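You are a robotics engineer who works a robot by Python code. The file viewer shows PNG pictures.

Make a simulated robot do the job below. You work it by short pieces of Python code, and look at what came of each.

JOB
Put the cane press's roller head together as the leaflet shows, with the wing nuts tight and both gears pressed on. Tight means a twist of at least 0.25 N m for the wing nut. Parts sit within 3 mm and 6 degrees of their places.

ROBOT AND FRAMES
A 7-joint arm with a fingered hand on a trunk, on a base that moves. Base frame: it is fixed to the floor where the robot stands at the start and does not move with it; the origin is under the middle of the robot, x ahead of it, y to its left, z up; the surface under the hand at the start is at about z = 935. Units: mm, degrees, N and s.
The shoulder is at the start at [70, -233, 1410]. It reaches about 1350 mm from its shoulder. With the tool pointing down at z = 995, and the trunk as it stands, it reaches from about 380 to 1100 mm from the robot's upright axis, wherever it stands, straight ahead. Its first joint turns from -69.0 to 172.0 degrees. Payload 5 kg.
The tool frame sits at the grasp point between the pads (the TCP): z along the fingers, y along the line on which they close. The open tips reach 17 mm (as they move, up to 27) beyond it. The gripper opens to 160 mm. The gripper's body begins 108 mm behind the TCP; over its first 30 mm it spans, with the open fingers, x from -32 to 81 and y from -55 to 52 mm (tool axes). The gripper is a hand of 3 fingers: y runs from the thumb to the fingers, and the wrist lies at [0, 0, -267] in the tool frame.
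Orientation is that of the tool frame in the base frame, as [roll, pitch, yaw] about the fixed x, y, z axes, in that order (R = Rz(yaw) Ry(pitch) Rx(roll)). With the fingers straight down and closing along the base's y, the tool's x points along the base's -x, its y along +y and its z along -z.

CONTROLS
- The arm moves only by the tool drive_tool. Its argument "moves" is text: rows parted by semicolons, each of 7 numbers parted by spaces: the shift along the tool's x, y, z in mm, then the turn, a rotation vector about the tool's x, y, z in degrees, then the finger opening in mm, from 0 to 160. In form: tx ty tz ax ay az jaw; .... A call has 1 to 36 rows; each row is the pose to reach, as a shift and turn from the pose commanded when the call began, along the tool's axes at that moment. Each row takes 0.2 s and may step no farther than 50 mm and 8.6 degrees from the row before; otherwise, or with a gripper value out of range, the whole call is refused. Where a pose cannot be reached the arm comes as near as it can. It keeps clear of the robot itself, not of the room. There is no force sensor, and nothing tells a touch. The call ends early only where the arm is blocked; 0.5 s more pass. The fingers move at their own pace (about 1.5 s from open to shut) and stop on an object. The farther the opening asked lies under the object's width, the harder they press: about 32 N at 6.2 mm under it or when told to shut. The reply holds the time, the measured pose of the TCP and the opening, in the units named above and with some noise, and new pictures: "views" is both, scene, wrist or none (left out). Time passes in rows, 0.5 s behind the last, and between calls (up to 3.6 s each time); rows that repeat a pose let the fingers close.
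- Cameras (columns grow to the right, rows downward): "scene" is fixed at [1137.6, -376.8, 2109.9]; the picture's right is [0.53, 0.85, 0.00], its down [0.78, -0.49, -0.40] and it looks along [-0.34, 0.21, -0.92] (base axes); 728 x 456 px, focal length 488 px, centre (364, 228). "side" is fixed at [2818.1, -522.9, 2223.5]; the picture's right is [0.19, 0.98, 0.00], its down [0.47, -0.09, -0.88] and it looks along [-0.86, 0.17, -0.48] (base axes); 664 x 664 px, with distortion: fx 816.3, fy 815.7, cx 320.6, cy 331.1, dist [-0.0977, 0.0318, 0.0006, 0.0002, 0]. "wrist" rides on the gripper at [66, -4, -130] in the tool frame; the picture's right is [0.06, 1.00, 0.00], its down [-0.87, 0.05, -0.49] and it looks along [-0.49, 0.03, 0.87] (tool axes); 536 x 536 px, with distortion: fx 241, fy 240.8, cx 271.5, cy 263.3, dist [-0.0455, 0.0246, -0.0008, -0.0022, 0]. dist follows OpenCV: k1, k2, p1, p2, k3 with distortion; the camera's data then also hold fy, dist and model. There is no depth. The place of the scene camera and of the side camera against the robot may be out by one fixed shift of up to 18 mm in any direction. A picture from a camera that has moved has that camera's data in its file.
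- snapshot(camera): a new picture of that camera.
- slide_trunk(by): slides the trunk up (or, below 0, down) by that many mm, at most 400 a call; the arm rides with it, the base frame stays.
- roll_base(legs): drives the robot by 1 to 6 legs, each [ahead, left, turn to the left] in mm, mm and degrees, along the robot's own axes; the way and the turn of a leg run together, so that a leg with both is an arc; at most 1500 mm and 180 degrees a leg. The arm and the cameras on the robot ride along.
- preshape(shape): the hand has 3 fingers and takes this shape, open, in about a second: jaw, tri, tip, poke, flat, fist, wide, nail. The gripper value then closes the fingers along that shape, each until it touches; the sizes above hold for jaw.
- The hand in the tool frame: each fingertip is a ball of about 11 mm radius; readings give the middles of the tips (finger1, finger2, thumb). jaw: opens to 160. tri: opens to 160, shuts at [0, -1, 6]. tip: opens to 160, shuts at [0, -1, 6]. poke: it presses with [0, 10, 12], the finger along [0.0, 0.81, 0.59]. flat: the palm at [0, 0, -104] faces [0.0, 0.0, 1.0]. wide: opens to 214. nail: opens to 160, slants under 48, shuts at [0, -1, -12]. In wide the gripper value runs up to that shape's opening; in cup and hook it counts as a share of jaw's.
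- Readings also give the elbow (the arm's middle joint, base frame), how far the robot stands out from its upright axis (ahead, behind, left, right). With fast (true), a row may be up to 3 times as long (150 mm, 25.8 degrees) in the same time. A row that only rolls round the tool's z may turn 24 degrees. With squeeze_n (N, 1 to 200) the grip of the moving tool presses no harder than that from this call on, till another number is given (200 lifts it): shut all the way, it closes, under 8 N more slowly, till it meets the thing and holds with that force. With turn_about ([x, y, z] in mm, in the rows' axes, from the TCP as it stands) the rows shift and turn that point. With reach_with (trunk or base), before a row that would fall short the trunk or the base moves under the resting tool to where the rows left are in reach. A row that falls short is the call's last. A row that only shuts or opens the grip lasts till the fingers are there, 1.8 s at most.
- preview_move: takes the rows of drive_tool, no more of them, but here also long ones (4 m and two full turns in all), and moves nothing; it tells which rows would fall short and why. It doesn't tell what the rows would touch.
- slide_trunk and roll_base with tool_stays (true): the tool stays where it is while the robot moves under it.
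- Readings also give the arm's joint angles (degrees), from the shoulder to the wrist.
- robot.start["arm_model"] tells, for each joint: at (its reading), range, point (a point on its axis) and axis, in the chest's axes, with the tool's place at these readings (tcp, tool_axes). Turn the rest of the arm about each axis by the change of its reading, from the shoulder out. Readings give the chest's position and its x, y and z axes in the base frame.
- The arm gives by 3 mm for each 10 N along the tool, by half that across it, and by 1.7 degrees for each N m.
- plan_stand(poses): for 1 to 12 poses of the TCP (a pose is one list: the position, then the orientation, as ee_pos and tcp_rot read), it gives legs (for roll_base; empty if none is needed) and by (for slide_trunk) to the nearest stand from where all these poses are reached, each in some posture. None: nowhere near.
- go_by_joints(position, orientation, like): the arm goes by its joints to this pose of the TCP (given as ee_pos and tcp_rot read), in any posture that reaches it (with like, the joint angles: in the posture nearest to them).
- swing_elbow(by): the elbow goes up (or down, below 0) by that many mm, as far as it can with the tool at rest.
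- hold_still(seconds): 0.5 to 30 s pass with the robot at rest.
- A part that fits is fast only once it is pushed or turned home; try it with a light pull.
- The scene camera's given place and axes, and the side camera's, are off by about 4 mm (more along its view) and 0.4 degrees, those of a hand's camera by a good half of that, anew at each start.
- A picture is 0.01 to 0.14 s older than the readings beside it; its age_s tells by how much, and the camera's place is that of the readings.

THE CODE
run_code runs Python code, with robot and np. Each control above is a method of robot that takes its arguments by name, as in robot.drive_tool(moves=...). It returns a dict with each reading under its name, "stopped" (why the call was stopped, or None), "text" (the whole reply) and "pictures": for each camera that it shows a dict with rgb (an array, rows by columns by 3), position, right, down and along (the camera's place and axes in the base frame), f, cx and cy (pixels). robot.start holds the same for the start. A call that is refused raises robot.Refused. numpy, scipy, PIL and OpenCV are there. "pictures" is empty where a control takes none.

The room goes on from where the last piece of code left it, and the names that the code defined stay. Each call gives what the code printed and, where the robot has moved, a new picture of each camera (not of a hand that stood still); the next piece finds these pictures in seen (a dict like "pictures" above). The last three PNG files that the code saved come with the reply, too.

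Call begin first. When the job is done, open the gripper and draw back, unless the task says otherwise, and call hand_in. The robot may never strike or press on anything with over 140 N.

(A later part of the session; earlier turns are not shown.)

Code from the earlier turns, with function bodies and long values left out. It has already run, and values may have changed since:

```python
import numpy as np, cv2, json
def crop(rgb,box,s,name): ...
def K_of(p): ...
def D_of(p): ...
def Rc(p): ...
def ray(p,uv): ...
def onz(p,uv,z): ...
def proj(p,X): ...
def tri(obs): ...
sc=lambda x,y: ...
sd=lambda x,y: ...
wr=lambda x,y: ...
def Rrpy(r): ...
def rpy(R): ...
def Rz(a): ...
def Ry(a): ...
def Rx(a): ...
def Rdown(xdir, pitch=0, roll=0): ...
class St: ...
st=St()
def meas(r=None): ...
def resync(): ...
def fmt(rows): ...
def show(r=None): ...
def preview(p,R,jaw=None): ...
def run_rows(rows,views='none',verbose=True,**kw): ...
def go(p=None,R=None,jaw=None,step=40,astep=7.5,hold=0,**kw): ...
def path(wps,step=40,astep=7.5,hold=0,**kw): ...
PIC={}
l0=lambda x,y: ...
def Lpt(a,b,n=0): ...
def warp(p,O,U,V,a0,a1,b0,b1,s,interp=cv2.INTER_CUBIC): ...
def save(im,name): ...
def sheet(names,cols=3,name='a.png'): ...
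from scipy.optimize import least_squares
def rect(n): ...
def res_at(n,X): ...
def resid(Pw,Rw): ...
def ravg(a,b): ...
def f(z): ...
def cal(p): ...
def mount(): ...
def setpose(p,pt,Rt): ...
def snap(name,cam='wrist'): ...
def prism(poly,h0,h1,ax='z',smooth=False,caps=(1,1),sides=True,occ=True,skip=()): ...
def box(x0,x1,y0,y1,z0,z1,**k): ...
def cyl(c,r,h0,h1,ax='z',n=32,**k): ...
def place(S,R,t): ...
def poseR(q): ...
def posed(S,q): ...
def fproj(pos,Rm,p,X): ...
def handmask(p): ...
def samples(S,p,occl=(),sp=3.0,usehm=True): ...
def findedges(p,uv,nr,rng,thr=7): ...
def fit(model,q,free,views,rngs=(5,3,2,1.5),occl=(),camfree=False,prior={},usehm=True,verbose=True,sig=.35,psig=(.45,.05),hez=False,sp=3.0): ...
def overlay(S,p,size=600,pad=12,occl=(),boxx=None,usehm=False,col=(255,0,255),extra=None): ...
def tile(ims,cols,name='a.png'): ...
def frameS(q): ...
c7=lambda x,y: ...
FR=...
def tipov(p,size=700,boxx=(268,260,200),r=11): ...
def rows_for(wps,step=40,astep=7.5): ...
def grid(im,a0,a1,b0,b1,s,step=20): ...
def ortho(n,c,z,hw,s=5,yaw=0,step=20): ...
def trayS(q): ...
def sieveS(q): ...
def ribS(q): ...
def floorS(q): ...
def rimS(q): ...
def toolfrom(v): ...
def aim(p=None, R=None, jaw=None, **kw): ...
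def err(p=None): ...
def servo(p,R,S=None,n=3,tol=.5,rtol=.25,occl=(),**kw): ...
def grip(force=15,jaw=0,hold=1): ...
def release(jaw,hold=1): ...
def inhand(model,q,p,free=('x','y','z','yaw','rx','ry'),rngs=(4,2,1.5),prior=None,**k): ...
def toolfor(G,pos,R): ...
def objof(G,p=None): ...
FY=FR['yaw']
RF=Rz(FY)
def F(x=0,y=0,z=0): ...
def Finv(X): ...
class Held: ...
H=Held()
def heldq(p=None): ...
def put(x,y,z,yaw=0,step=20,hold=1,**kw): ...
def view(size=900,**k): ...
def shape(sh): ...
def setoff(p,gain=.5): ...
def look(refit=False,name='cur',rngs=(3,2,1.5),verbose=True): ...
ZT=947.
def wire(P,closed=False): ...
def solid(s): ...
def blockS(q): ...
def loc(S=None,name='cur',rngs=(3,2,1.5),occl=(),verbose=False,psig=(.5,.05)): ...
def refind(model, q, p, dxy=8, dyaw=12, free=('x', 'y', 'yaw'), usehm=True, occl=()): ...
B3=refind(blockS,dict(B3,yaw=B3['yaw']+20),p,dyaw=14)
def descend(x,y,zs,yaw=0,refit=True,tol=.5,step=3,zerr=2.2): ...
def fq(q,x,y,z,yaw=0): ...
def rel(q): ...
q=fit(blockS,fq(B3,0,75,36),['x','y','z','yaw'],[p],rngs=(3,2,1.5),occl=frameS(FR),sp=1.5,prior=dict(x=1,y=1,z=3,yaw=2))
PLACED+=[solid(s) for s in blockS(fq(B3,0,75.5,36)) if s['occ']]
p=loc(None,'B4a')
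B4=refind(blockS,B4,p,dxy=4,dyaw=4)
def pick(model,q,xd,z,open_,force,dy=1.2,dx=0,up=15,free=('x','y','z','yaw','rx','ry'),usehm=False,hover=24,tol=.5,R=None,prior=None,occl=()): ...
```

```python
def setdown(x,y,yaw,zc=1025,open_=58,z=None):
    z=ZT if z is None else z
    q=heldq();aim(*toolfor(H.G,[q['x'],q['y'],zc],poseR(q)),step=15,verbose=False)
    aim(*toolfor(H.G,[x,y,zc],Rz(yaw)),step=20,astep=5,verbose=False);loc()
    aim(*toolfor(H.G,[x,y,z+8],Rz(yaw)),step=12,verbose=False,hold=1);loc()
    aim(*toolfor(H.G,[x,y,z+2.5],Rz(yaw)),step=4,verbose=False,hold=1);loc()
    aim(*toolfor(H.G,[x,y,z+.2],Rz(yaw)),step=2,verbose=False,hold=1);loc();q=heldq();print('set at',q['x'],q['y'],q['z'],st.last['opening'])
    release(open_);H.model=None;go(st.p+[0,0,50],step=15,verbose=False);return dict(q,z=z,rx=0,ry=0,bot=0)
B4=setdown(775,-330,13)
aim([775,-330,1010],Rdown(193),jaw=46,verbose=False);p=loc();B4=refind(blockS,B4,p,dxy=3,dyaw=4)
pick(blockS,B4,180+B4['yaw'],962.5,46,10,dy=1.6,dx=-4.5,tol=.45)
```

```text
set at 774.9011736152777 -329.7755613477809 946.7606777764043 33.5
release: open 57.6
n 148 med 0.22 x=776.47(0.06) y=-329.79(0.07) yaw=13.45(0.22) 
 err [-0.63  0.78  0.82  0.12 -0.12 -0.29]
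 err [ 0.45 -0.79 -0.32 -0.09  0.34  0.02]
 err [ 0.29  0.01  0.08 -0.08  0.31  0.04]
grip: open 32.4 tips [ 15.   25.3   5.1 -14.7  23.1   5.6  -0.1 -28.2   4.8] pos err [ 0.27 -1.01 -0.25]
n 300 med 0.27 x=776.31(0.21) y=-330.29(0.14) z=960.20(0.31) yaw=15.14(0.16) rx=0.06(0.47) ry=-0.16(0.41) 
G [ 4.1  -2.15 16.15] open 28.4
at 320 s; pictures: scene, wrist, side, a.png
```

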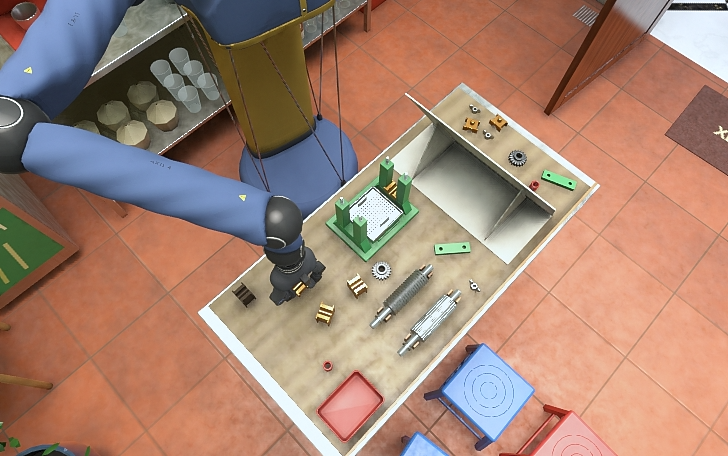

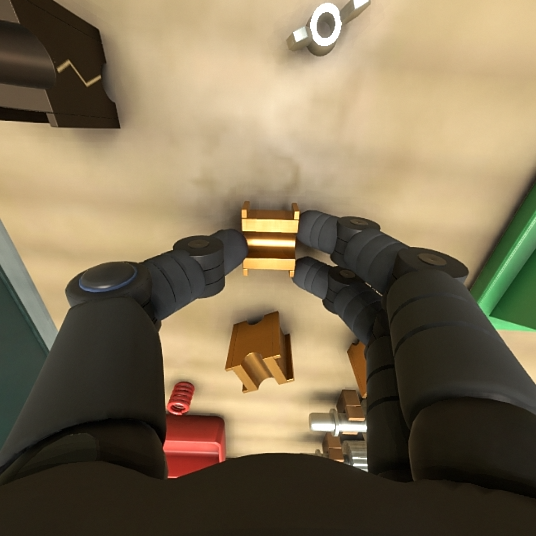

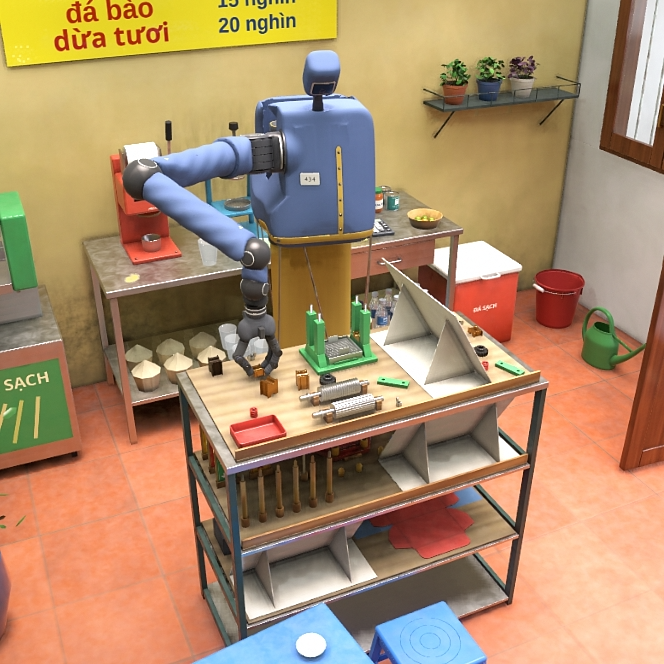

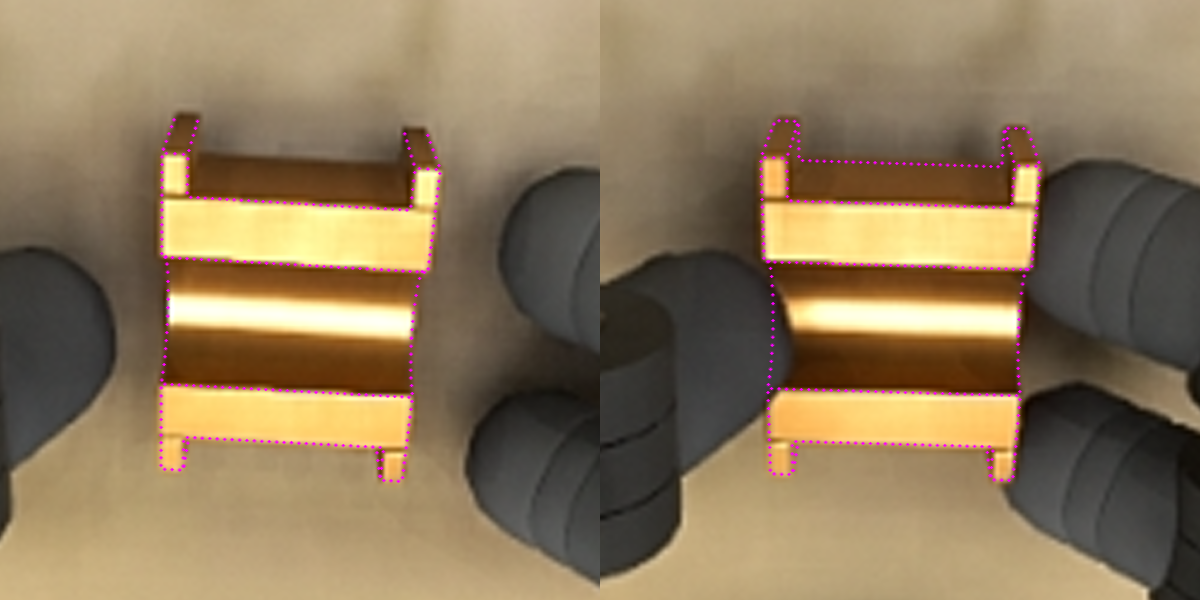

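```python
go(st.p+[0,0,30],step=6,verbose=False);go(st.p+[0,0,155],step=15,verbose=False);print(st.last['opening'])
put(0,-75.15,185,0,step=12,astep=4);look(True)
put(0,-75.15,160,0,step=8);look(True)
ok=descend(0,-75.15,[151,148,145.5],tol=.4)
if ok and abs(H.loc[0])<.6 and abs(H.loc[1]+75.15)<.6: ok=descend(0,-75.15,[142,138,132,124])
tile([view(boxx=(268,240,90))],1)
```

```text
27.9
 part [ -0.66 -75.44 185.04] yaw 0.50 tilt [-0.27  0.06] | G [ 4.11 -2.57 16.21] off [-0.75 -1.78 -1.63] open 27.6
 part [ -0.15 -75.78 159.41] yaw -0.10 tilt [-0.78  0.05] | G [ 4.04 -2.64 16.  ] off [-1.05 -2.34 -2.4 ] open 27.6
 part [ -0.66 -74.78 151.12] yaw -0.10 tilt [0.15 0.07] | G [ 4.18 -2.66 15.77] off [-1.55 -1.94 -2.52] open 27.6
 part [  0.18 -75.34 151.36] yaw 0.27 tilt [ 0.74 -0.28] | G [ 4.16 -3.14 15.79] off [-1.32 -1.65 -2.15] open 27.7
 part [ -0.37 -75.52 151.59] yaw 0.04 tilt [-0.42  0.01] | G [ 4.62 -3.56 14.45] off [-1.24 -1.63  0.09] open 13.6
held up?
at 332 s; pictures: scene, wrist, side, a.png
```

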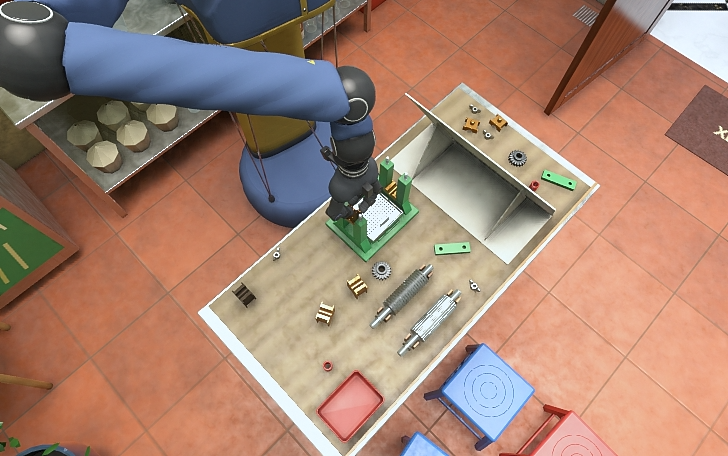

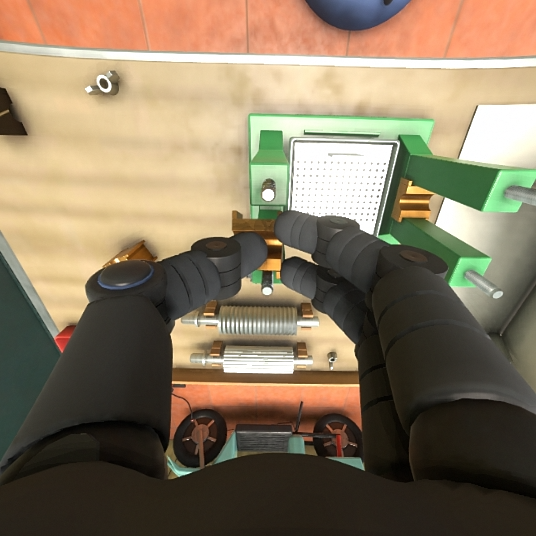

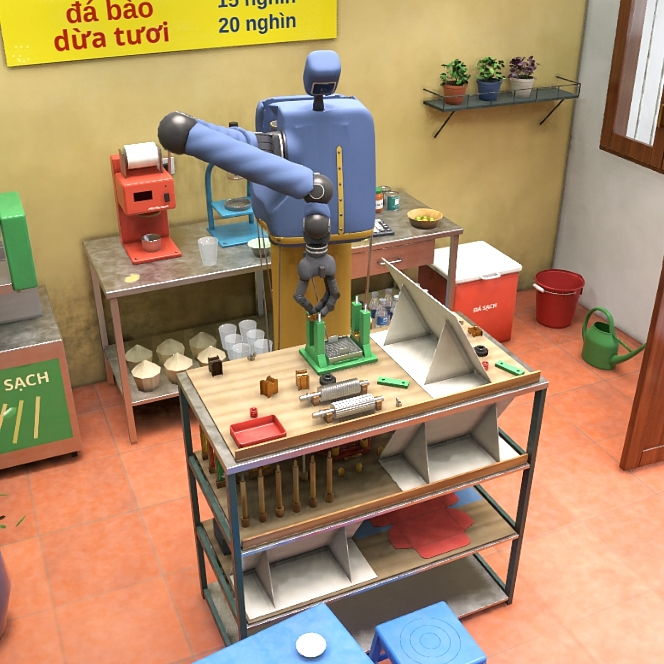

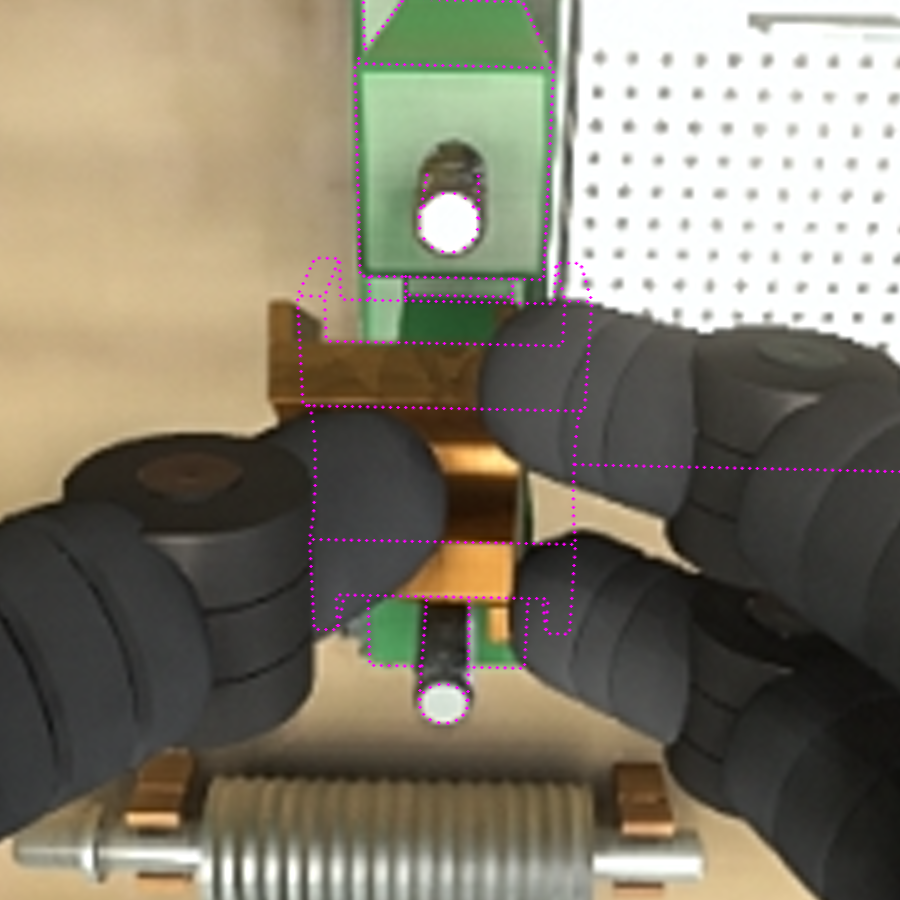

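```python
p=PIC['cur'];print(st.last['fingertips'],Finv(p['tool'][0]))
def zoom(p,c,hw,size=700,gam=1.):
    p=PIC[p] if isinstance(p,str) else p;s=size/(2*hw);M=np.array([[s,0,size/2-s*c[0]],[0,s,size/2-s*c[1]]])
    im=cv2.warpAffine(np.asarray(p['rgb']).astype(np.uint8),M,(size,size),flags=cv2.INTER_CUBIC);return (255*(im/255.)**gam).astype(np.uint8)
s1=snap('S1','scene');d1=snap('D1','side')
tile([zoom(p,(262,245),50,gam=.7),zoom(s1,(352,212),25,gam=.7),zoom(d1,(316,312),25,gam=.7)],2)
```

```text
[[14.7, 10.8, 4.3], [-14.6, 15.2, 5.4], [0.1, -15.3, 2.3]] [  4.5  -72.06 165.98]
at 332 s; pictures: a.png
```

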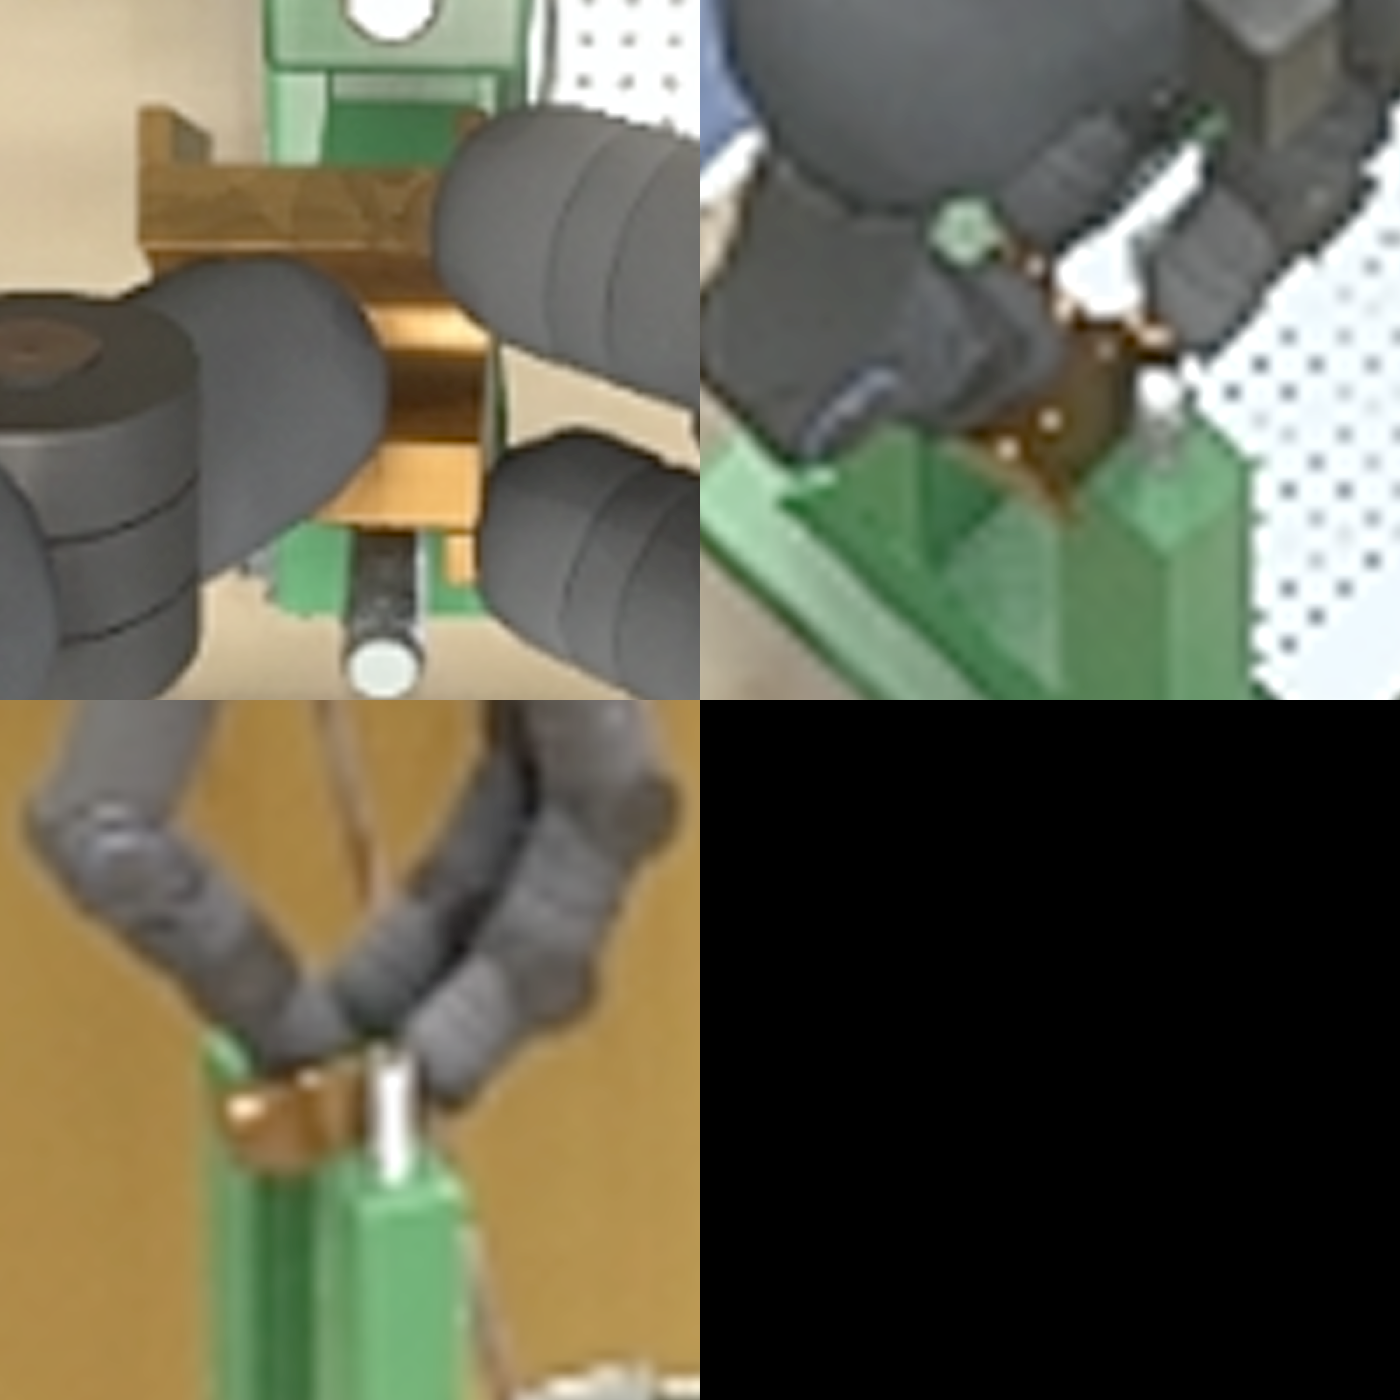

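```python
ims=[];res=[]
def lq(q,x,y,z,yaw=0,rx=0,ry=0): return dict(fq(q,x,y,z,yaw),rx=rx,ry=ry)
for rx,y,z in[(10,-79,142),(18,-78,142),(25,-77,142),(18,-79,138)]:
    q=fit(blockS,lq(dict(B4,bot=1),0,y,z,3,rx),['x','y','z','yaw','rx','ry'],[p],rngs=(5,3,2,1.5),occl=frameS(FR),sp=1.2,prior=dict(x=3,y=4,z=4,yaw=5,rx=8,ry=5));print(rel(q));res.append(q)
    ims.append(overlay(blockS(q),p,600,boxx=(262,245,50),occl=frameS(FR),usehm=True))
tile(ims,2)
```

```text
n 116 med 0.23 x=728.93(0.23) y=-152.02(0.41) z=1105.64(0.94) yaw=11.66(0.60) rx=-1.04(1.55) ry=11.31(0.56) 
(array([ -2.47, -80.16, 144.68]), -0.98, -1.04, 11.31)
n 118 med 0.26 x=728.92(0.22) y=-151.74(0.41) z=1105.34(0.89) yaw=11.93(0.66) rx=0.01(1.52) ry=11.53(0.57) 
(array([ -2.42, -79.89, 144.38]), -0.71, 0.01, 11.53)
n 117 med 0.62 x=726.88(0.32) y=-145.34(0.19) z=1111.18(0.80) yaw=23.73(0.58) rx=35.82(0.73) ry=5.33(0.57) 
(array([ -3.01, -73.2 , 150.22]), 11.08, 35.82, 5.33)
n 64 med 0.29 x=731.85(0.64) y=-150.56(0.19) z=1095.11(0.97) yaw=14.84(0.44) rx=9.84(0.81) ry=0.76(1.15) 
(array([  0.7 , -79.38, 134.15]), 2.19, 9.84, 0.76)
at 332 s; pictures: a.png
```

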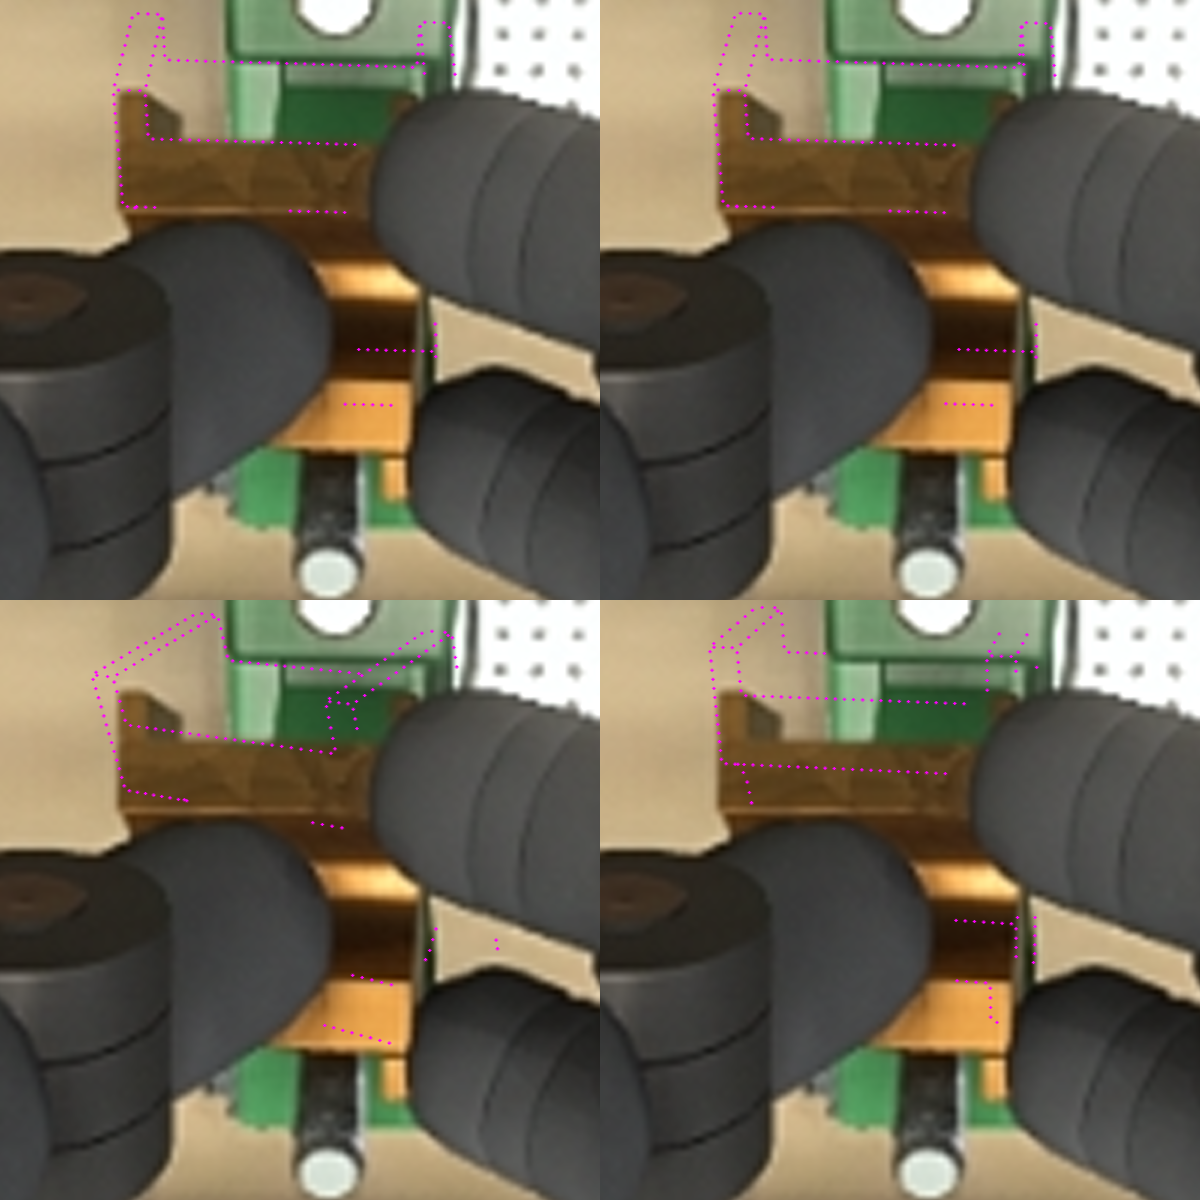

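```python
def pnp(q,p,P3,uv,free=('x','y','z','yaw','rx','ry')):
    P3=np.array(P3,float);uv=np.array(uv,float)
    def f(z):
        qq=dict(q);qq.update(zip(free,z));return (proj(p,P3@poseR(qq).T+[qq['x'],qq['y'],qq['z']])-uv).ravel()
    s_=least_squares(f,[q[k] for k in free]);print('res',np.abs(s_.fun).max());return dict(q,**dict(zip(free,map(float,s_.x))))
zz=lambda x,y:(262+(x-350)/7,245+(y-350)/7)
P3=[(-21,-16,16),(-21,-13,16),(-16,-13,16),(-8.5,-16,16),(-21,-13,0),(8.5,16,16),(16,16,16),(21,13,16),(-21,13,16)]
uv=[zz(*a) for a in[(140,108),(163,107),(167,165),(140,247),(210,135),(483,445),(478,527),(447,580),(458,112)]]
q=pnp(lq(dict(B4,bot=1),0,-78,143,0,15,-20),p,P3,uv);print(rel(q))
q=fit(blockS,q,['x','y','z','yaw','rx','ry'],[p],rngs=(2,1.5),occl=frameS(FR),sp=1.2,prior=dict(x=3,y=4,z=4,yaw=5,rx=8,ry=5));print(rel(q))
QB=q
C=np.array([(x,y,z) for z in(0,16) for x in(-21,-16,16,21) for y in(-16,16)],float)
for c,w in zip(C,Finv(C@poseR(q).T+[q['x'],q['y'],q['z']])): print(c,w+[0,75.15,0])
pt,Rt=p['tool'];print('tips',Finv(p['tips']@Rt.T+pt)+[0,75.15,0]);print('tips in block',(p['tips']@Rt.T+pt-[q['x'],q['y'],q['z']])@poseR(q))
tile([overlay(blockS(q),p,800,boxx=(262,245,50),occl=frameS(FR))],1)
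```

```text
res 0.9632248769722196
(array([ 11.36, -80.77, 141.14]), -0.19, 6.17, -25.43)
n 109 med 0.18 x=742.14(0.25) y=-149.53(0.13) z=1102.97(0.62) yaw=12.59(0.29) rx=6.61(0.69) ry=-25.66(1.27) 
(array([ 10.96, -80.62, 142.01]), -0.05, 6.61, -25.66)
[-21. -16.   0.] [ -7.18 -21.35 131.25]
[-21.  16.   0.] [ -8.75  10.44 134.57]
[-16. -16.   0.] [ -2.67 -21.35 133.42]
[-16.  16.   0.] [ -4.24  10.43 136.74]
[ 16. -16.   0.] [ 26.17 -21.38 147.28]
[16. 16.  0.] [ 24.6   10.41 150.6 ]
[ 21. -16.   0.] [ 30.67 -21.38 149.44]
[21. 16.  0.] [ 29.11  10.41 152.76]
[-21. -16.  16.] [-14.07 -23.19 145.58]
[-21.  16.  16.] [-15.63   8.6  148.9 ]
[-16. -16.  16.] [ -9.56 -23.19 147.75]
[-16.  16.  16.] [-11.13   8.6  151.07]
[ 16. -16.  16.] [ 19.28 -23.21 161.6 ]
[16. 16. 16.] [ 17.72   8.57 164.92]
[ 21. -16.  16.] [ 23.79 -23.22 163.77]
[21. 16. 16.] [ 22.22   8.57 167.09]
tips [[ -9.78  14.46 161.71]
 [ 19.67  17.65 160.37]
 [  3.76 -12.21 163.78]]
tips in block [[-10.18  22.86  24.28]
 [ 15.78  24.45  10.04]
 [  2.94  -4.08  23.37]]
at 332 s; pictures: a.png
```

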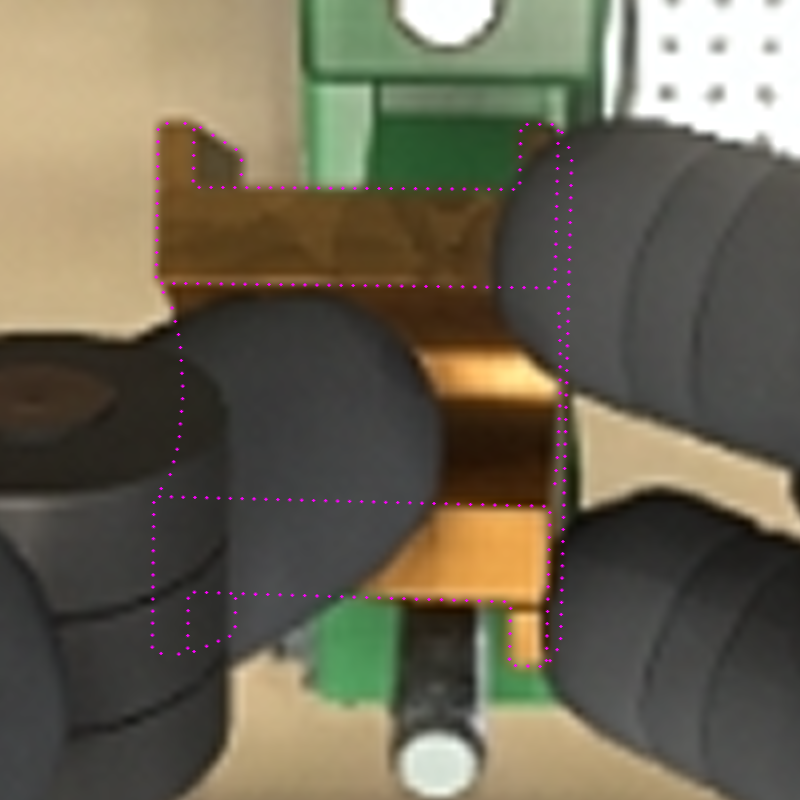

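```python
H.model=None
def track(q,dp=(0,0,0),rngs=(3,2,1.5)):
    p=look(verbose=False);d=RF@np.array(dp,float);q=dict(q,x=q['x']+d[0],y=q['y']+d[1],z=q['z']+d[2])
    q=fit(blockS,q,['x','y','z','yaw','rx','ry'],[p],rngs=rngs,occl=frameS(FR),sp=1.2,prior=dict(x=2,y=2,z=2,yaw=4,rx=4,ry=4),verbose=False)
    pt,Rt=p['tool'];tb=(p['tips']@Rt.T+pt-[q['x'],q['y'],q['z']])@poseR(q)
    print('block',rel(q),'off',st.off@RF,'open',st.last['opening'],'tips/blk',np.round(tb,1).tolist());return q
def ov(q,size=500): return overlay(blockS(q),'cur',size,boxx=(262,245,50),occl=frameS(FR),usehm=True)
def nudge(dx=0,dy=0,dz=0,step=.7,**k): return go(st.p+RF@np.array([dx,dy,dz],float),step=step,verbose=False,hold=1,**k)
ims=[]
for i in range(3):
    nudge(0,2,0);QB=track(QB,(0,1.5,0));ims.append(ov(QB))
tile(ims,3)
```

```text
block (array([ 10.98, -81.52, 142.78]), -4.62, 7.83, -25.94) off [-1.34 -2.14  0.21] open 8.4 tips/blk [[-12.5, 21.0, 25.5], [13.9, 23.6, 9.9], [3.0, 2.4, 22.1]]
block (array([ 10.68, -81.25, 143.56]), -5.92, 3.75, -27.46) off [-1.87 -1.49  0.01] open 3.4 tips/blk [[-12.1, 18.7, 25.1], [13.3, 24.0, 9.4], [2.2, 5.1, 20.9]]
block (array([ 10.61, -81.49, 144.23]), -6.12, 3.87, -29.36) off [-2.45 -1.58 -0.11] open 1.5 tips/blk [[-12.3, 20.7, 25.0], [12.0, 24.1, 9.3], [2.8, 8.3, 20.0]]
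at 335 s; pictures: scene, wrist, side, a.png
```

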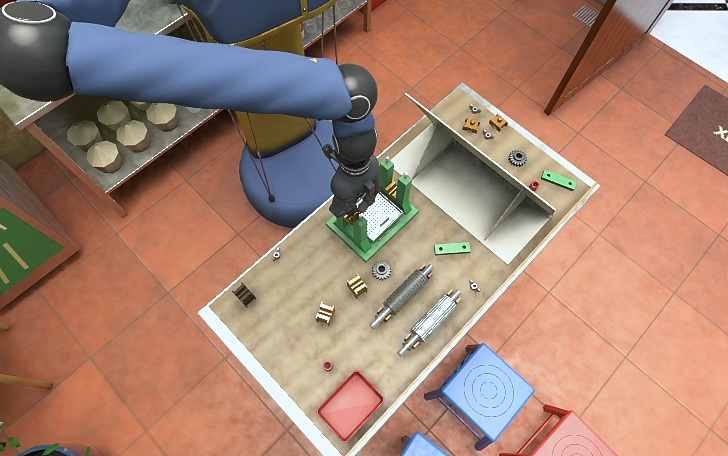

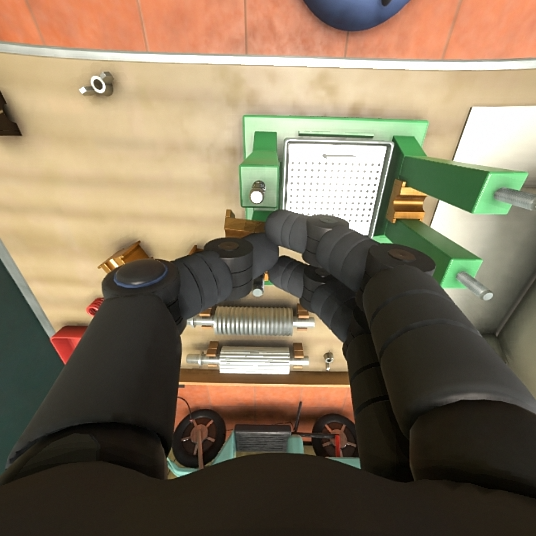

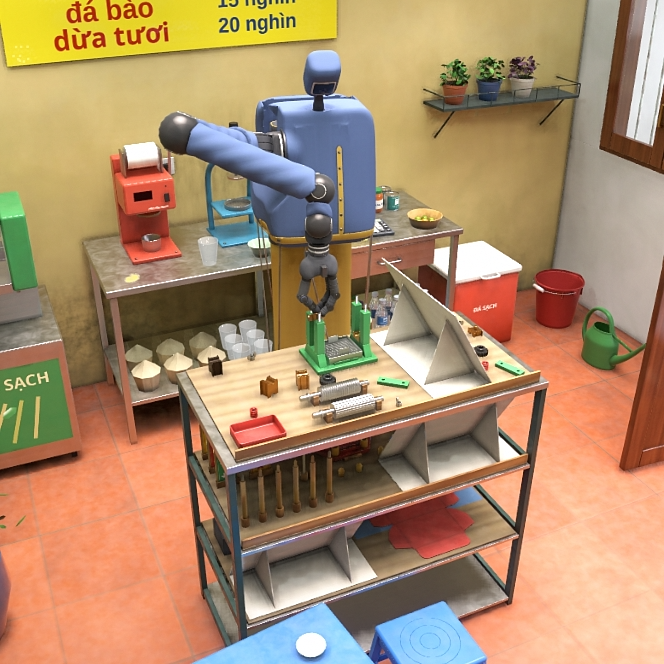

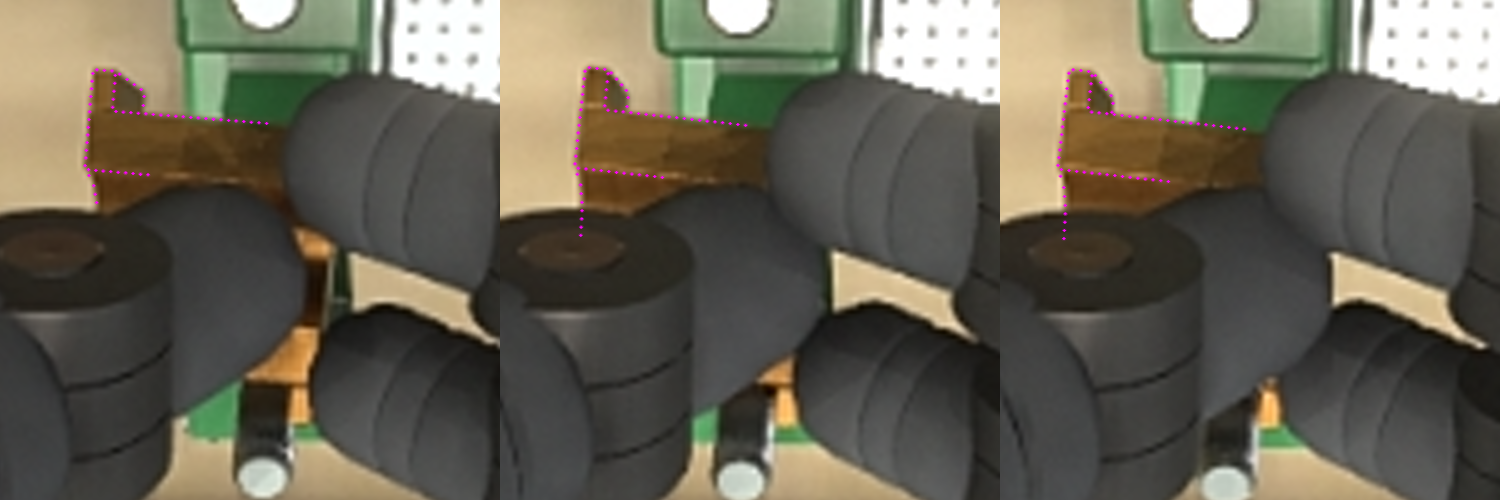

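```python
ims=[]
for i in range(2):
    nudge(0,1.8,0);QB=track(QB,(0,.8,0));ims.append(ov(QB))
tile(ims,2)
```

```text
block (array([ 10.51, -81.05, 144.73]), -6.17, 3.71, -29.49) off [-2.16 -2.22 -0.31] open 0.7 tips/blk [[-12.3, 21.4, 24.2], [12.3, 24.3, 9.4], [2.8, 9.0, 19.2]]
block (array([ 10.39, -80.68, 145.13]), -6.22, 3.82, -29.85) off [-2.06 -2.84 -0.31] open 0.5 tips/blk [[-12.2, 22.2, 23.8], [12.9, 23.4, 8.8], [2.8, 9.8, 18.8]]
at 337 s; pictures: scene, wrist, side, a.png
```

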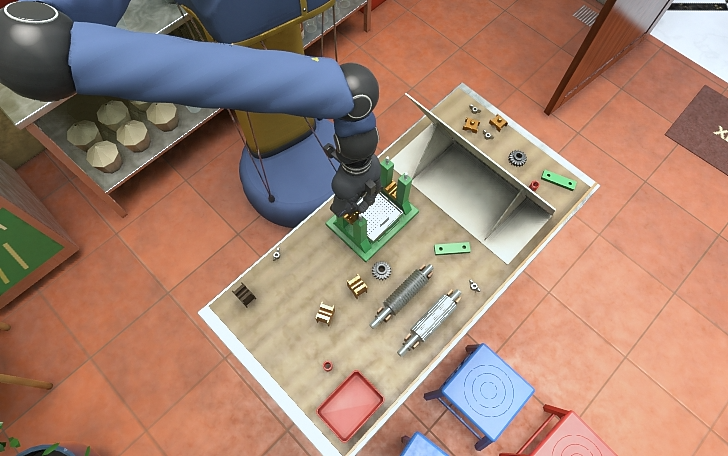

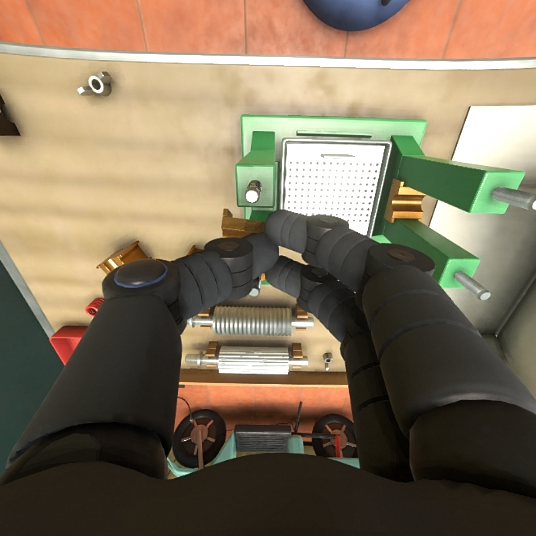

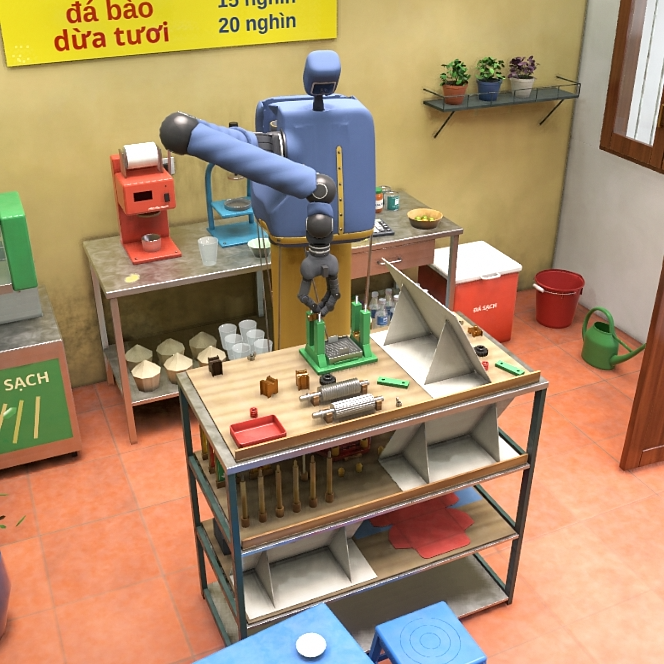

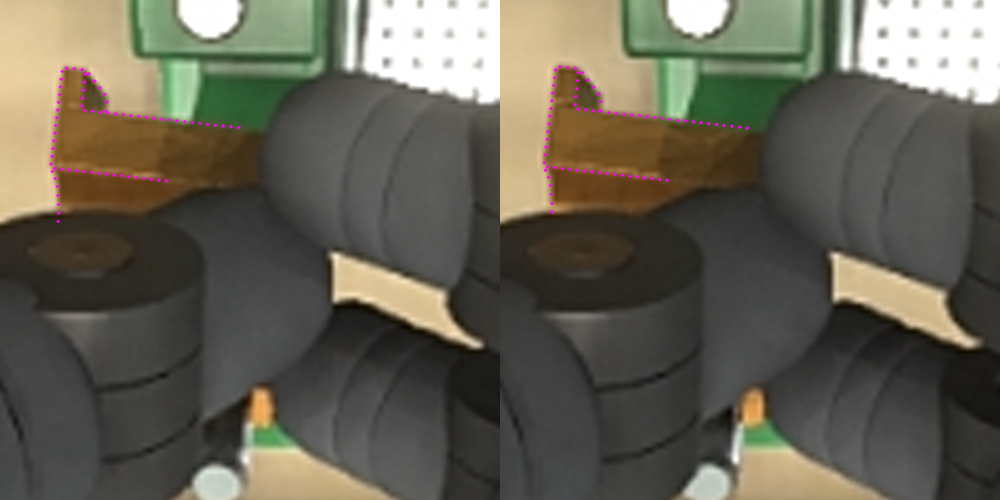

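```python
p=PIC['cur'];pt,Rt=p['tool'];print(p['tips'],Finv(pt)+[0,75.15,0]);print('tips',Finv(p['tips']@Rt.T+pt)+[0,75.15,0])
s1=snap('S1','scene');d1=snap('D1','side')
q=QB
for c,w in zip(C,Finv(C@poseR(q).T+[q['x'],q['y'],q['z']])): print(c,w+[0,75.15,0])
tile([zoom(p,(255,245),50,gam=.6),zoom(s1,(352,212),25,gam=.7),zoom(d1,(316,312),25,gam=.7),overlay(blockS(q),p,700,boxx=(255,245,50),occl=frameS(FR))],2)
```

```text
[[ 14.3   5.4   4.7]
 [-15.    5.6   4.9]
 [ -0.8  -7.7   2.3]] [  3.68  11.47 165.57]
tips [[-10.43  17.41 160.94]
 [ 18.85  16.42 160.51]
 [  4.15   3.73 163.33]]
[-21. -16.   0.] [ -8.92 -19.48 133.75]
[-21.  16.   0.] [ -6.51  12.37 135.6 ]
[-16. -16.   0.] [ -4.61 -19.95 136.24]
[-16.  16.   0.] [ -2.2   11.9  138.09]
[ 16. -16.   0.] [ 22.98 -22.96 152.17]
[16. 16.  0.] [ 25.39   8.89 154.02]
[ 21. -16.   0.] [ 27.29 -23.43 154.66]
[21. 16.  0.] [ 29.7    8.42 156.5 ]
[-21. -16.  16.] [-16.93 -19.68 147.6 ]
[-21.  16.  16.] [-14.53  12.17 149.45]
[-16. -16.  16.] [-12.62 -20.15 150.09]
[-16.  16.  16.] [-10.22  11.7  151.94]
[ 16. -16.  16.] [ 14.97 -23.16 166.01]
[16. 16. 16.] [ 17.38   8.7  167.86]
[ 21. -16.  16.] [ 19.28 -23.63 168.5 ]
[21. 16. 16.] [ 21.69   8.23 170.35]
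at 337 s; pictures: a.png
```

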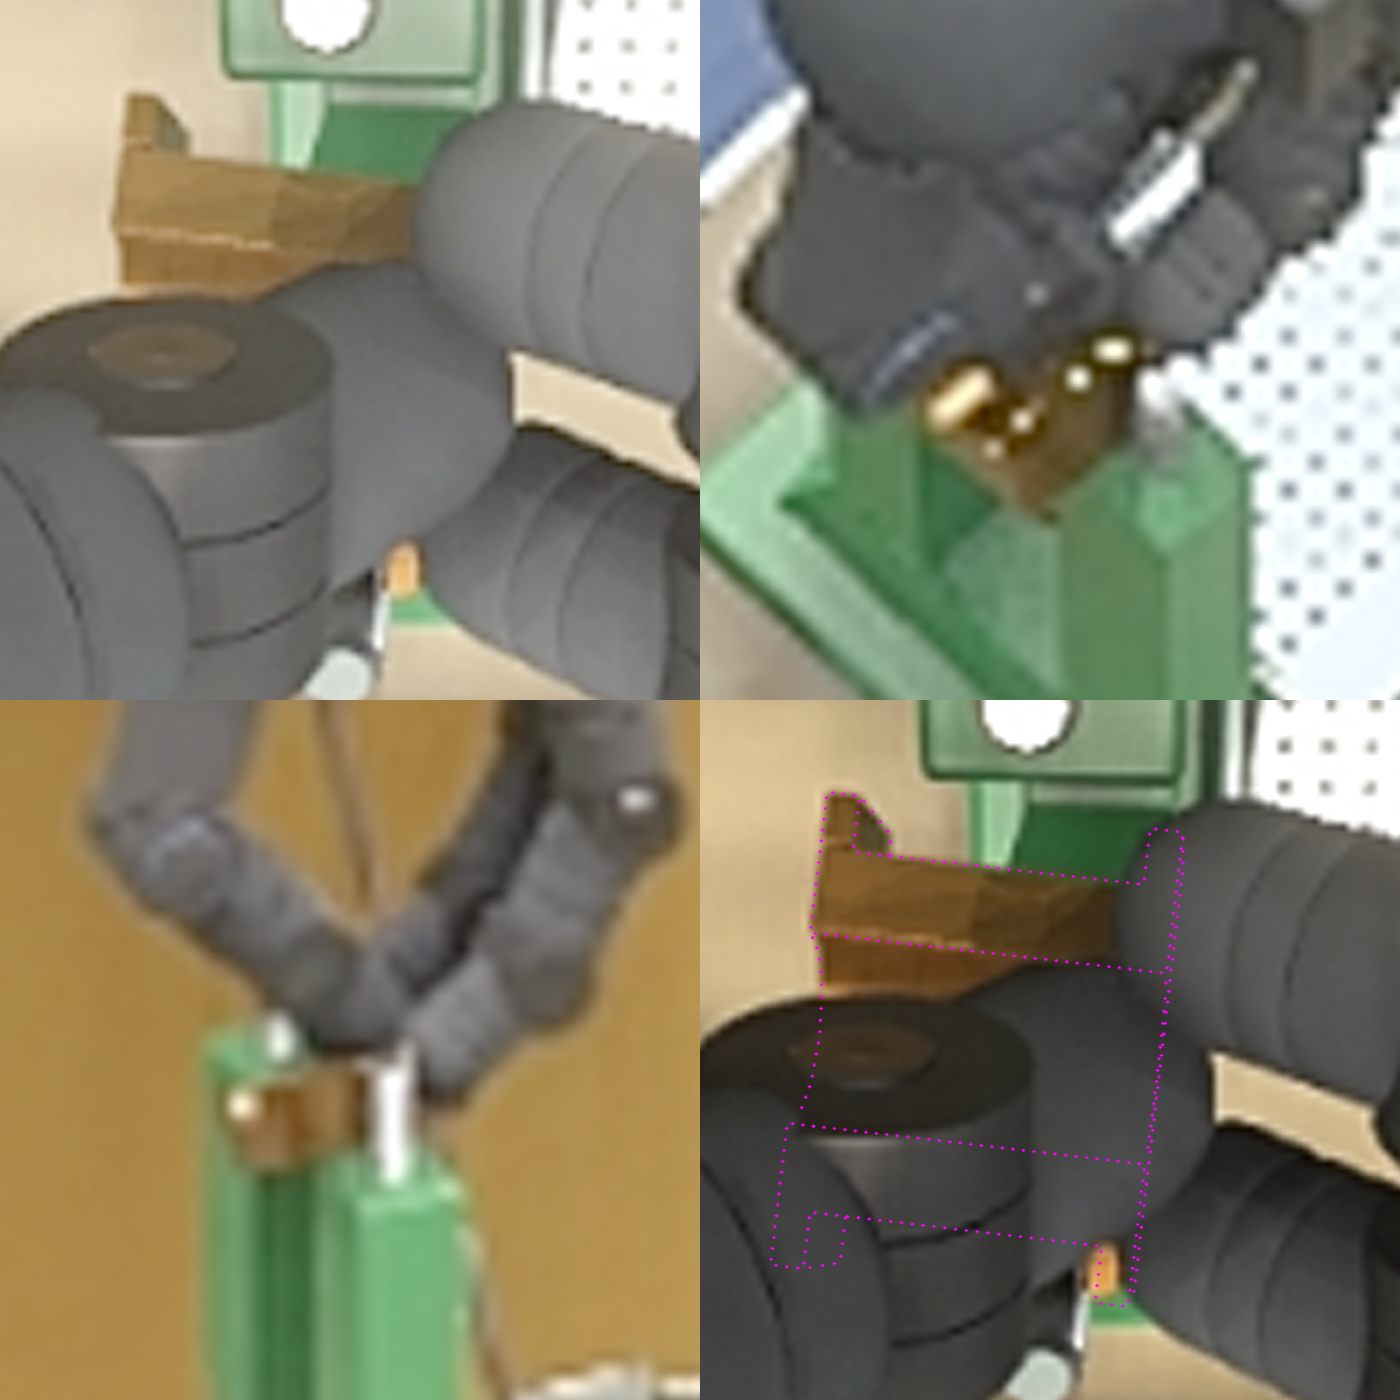

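```python
ims=[]
for i in range(2):
    nudge(0,1.5,0);QB=track(QB,(0,.8,0));ims.append(ov(QB));p=PIC['cur'];print(p['tips'].ravel(),Finv(p['tool'][0])+[0,75.15,0])
tile(ims,2)
```

```text
block (array([ 10.02, -80.14, 145.63]), -9.13, 4.34, -29.8) off [-1.83 -2.48 -0.  ] open 0.1 tips/blk [[-12.9, 22.6, 23.7], [11.7, 24.4, 8.7], [2.7, 11.0, 18.5]]
[ 14.3   5.4   4.7 -14.6   4.9   5.1  -0.8  -7.7   2.3] [  3.91  13.34 165.88]
block (array([  9.76, -79.6 , 145.9 ]), -10.57, 4.99, -29.7) off [-1.75 -3.23  0.09] open 0.1 tips/blk [[-13.4, 21.2, 23.3], [12.0, 24.2, 8.2], [2.6, 11.3, 18.2]]
[ 14.5   4.1   5.  -15.2   4.2   5.   -0.8  -7.7   2.3] [  3.99  14.09 165.98]
at 339 s; pictures: scene, wrist, side, a.png
```

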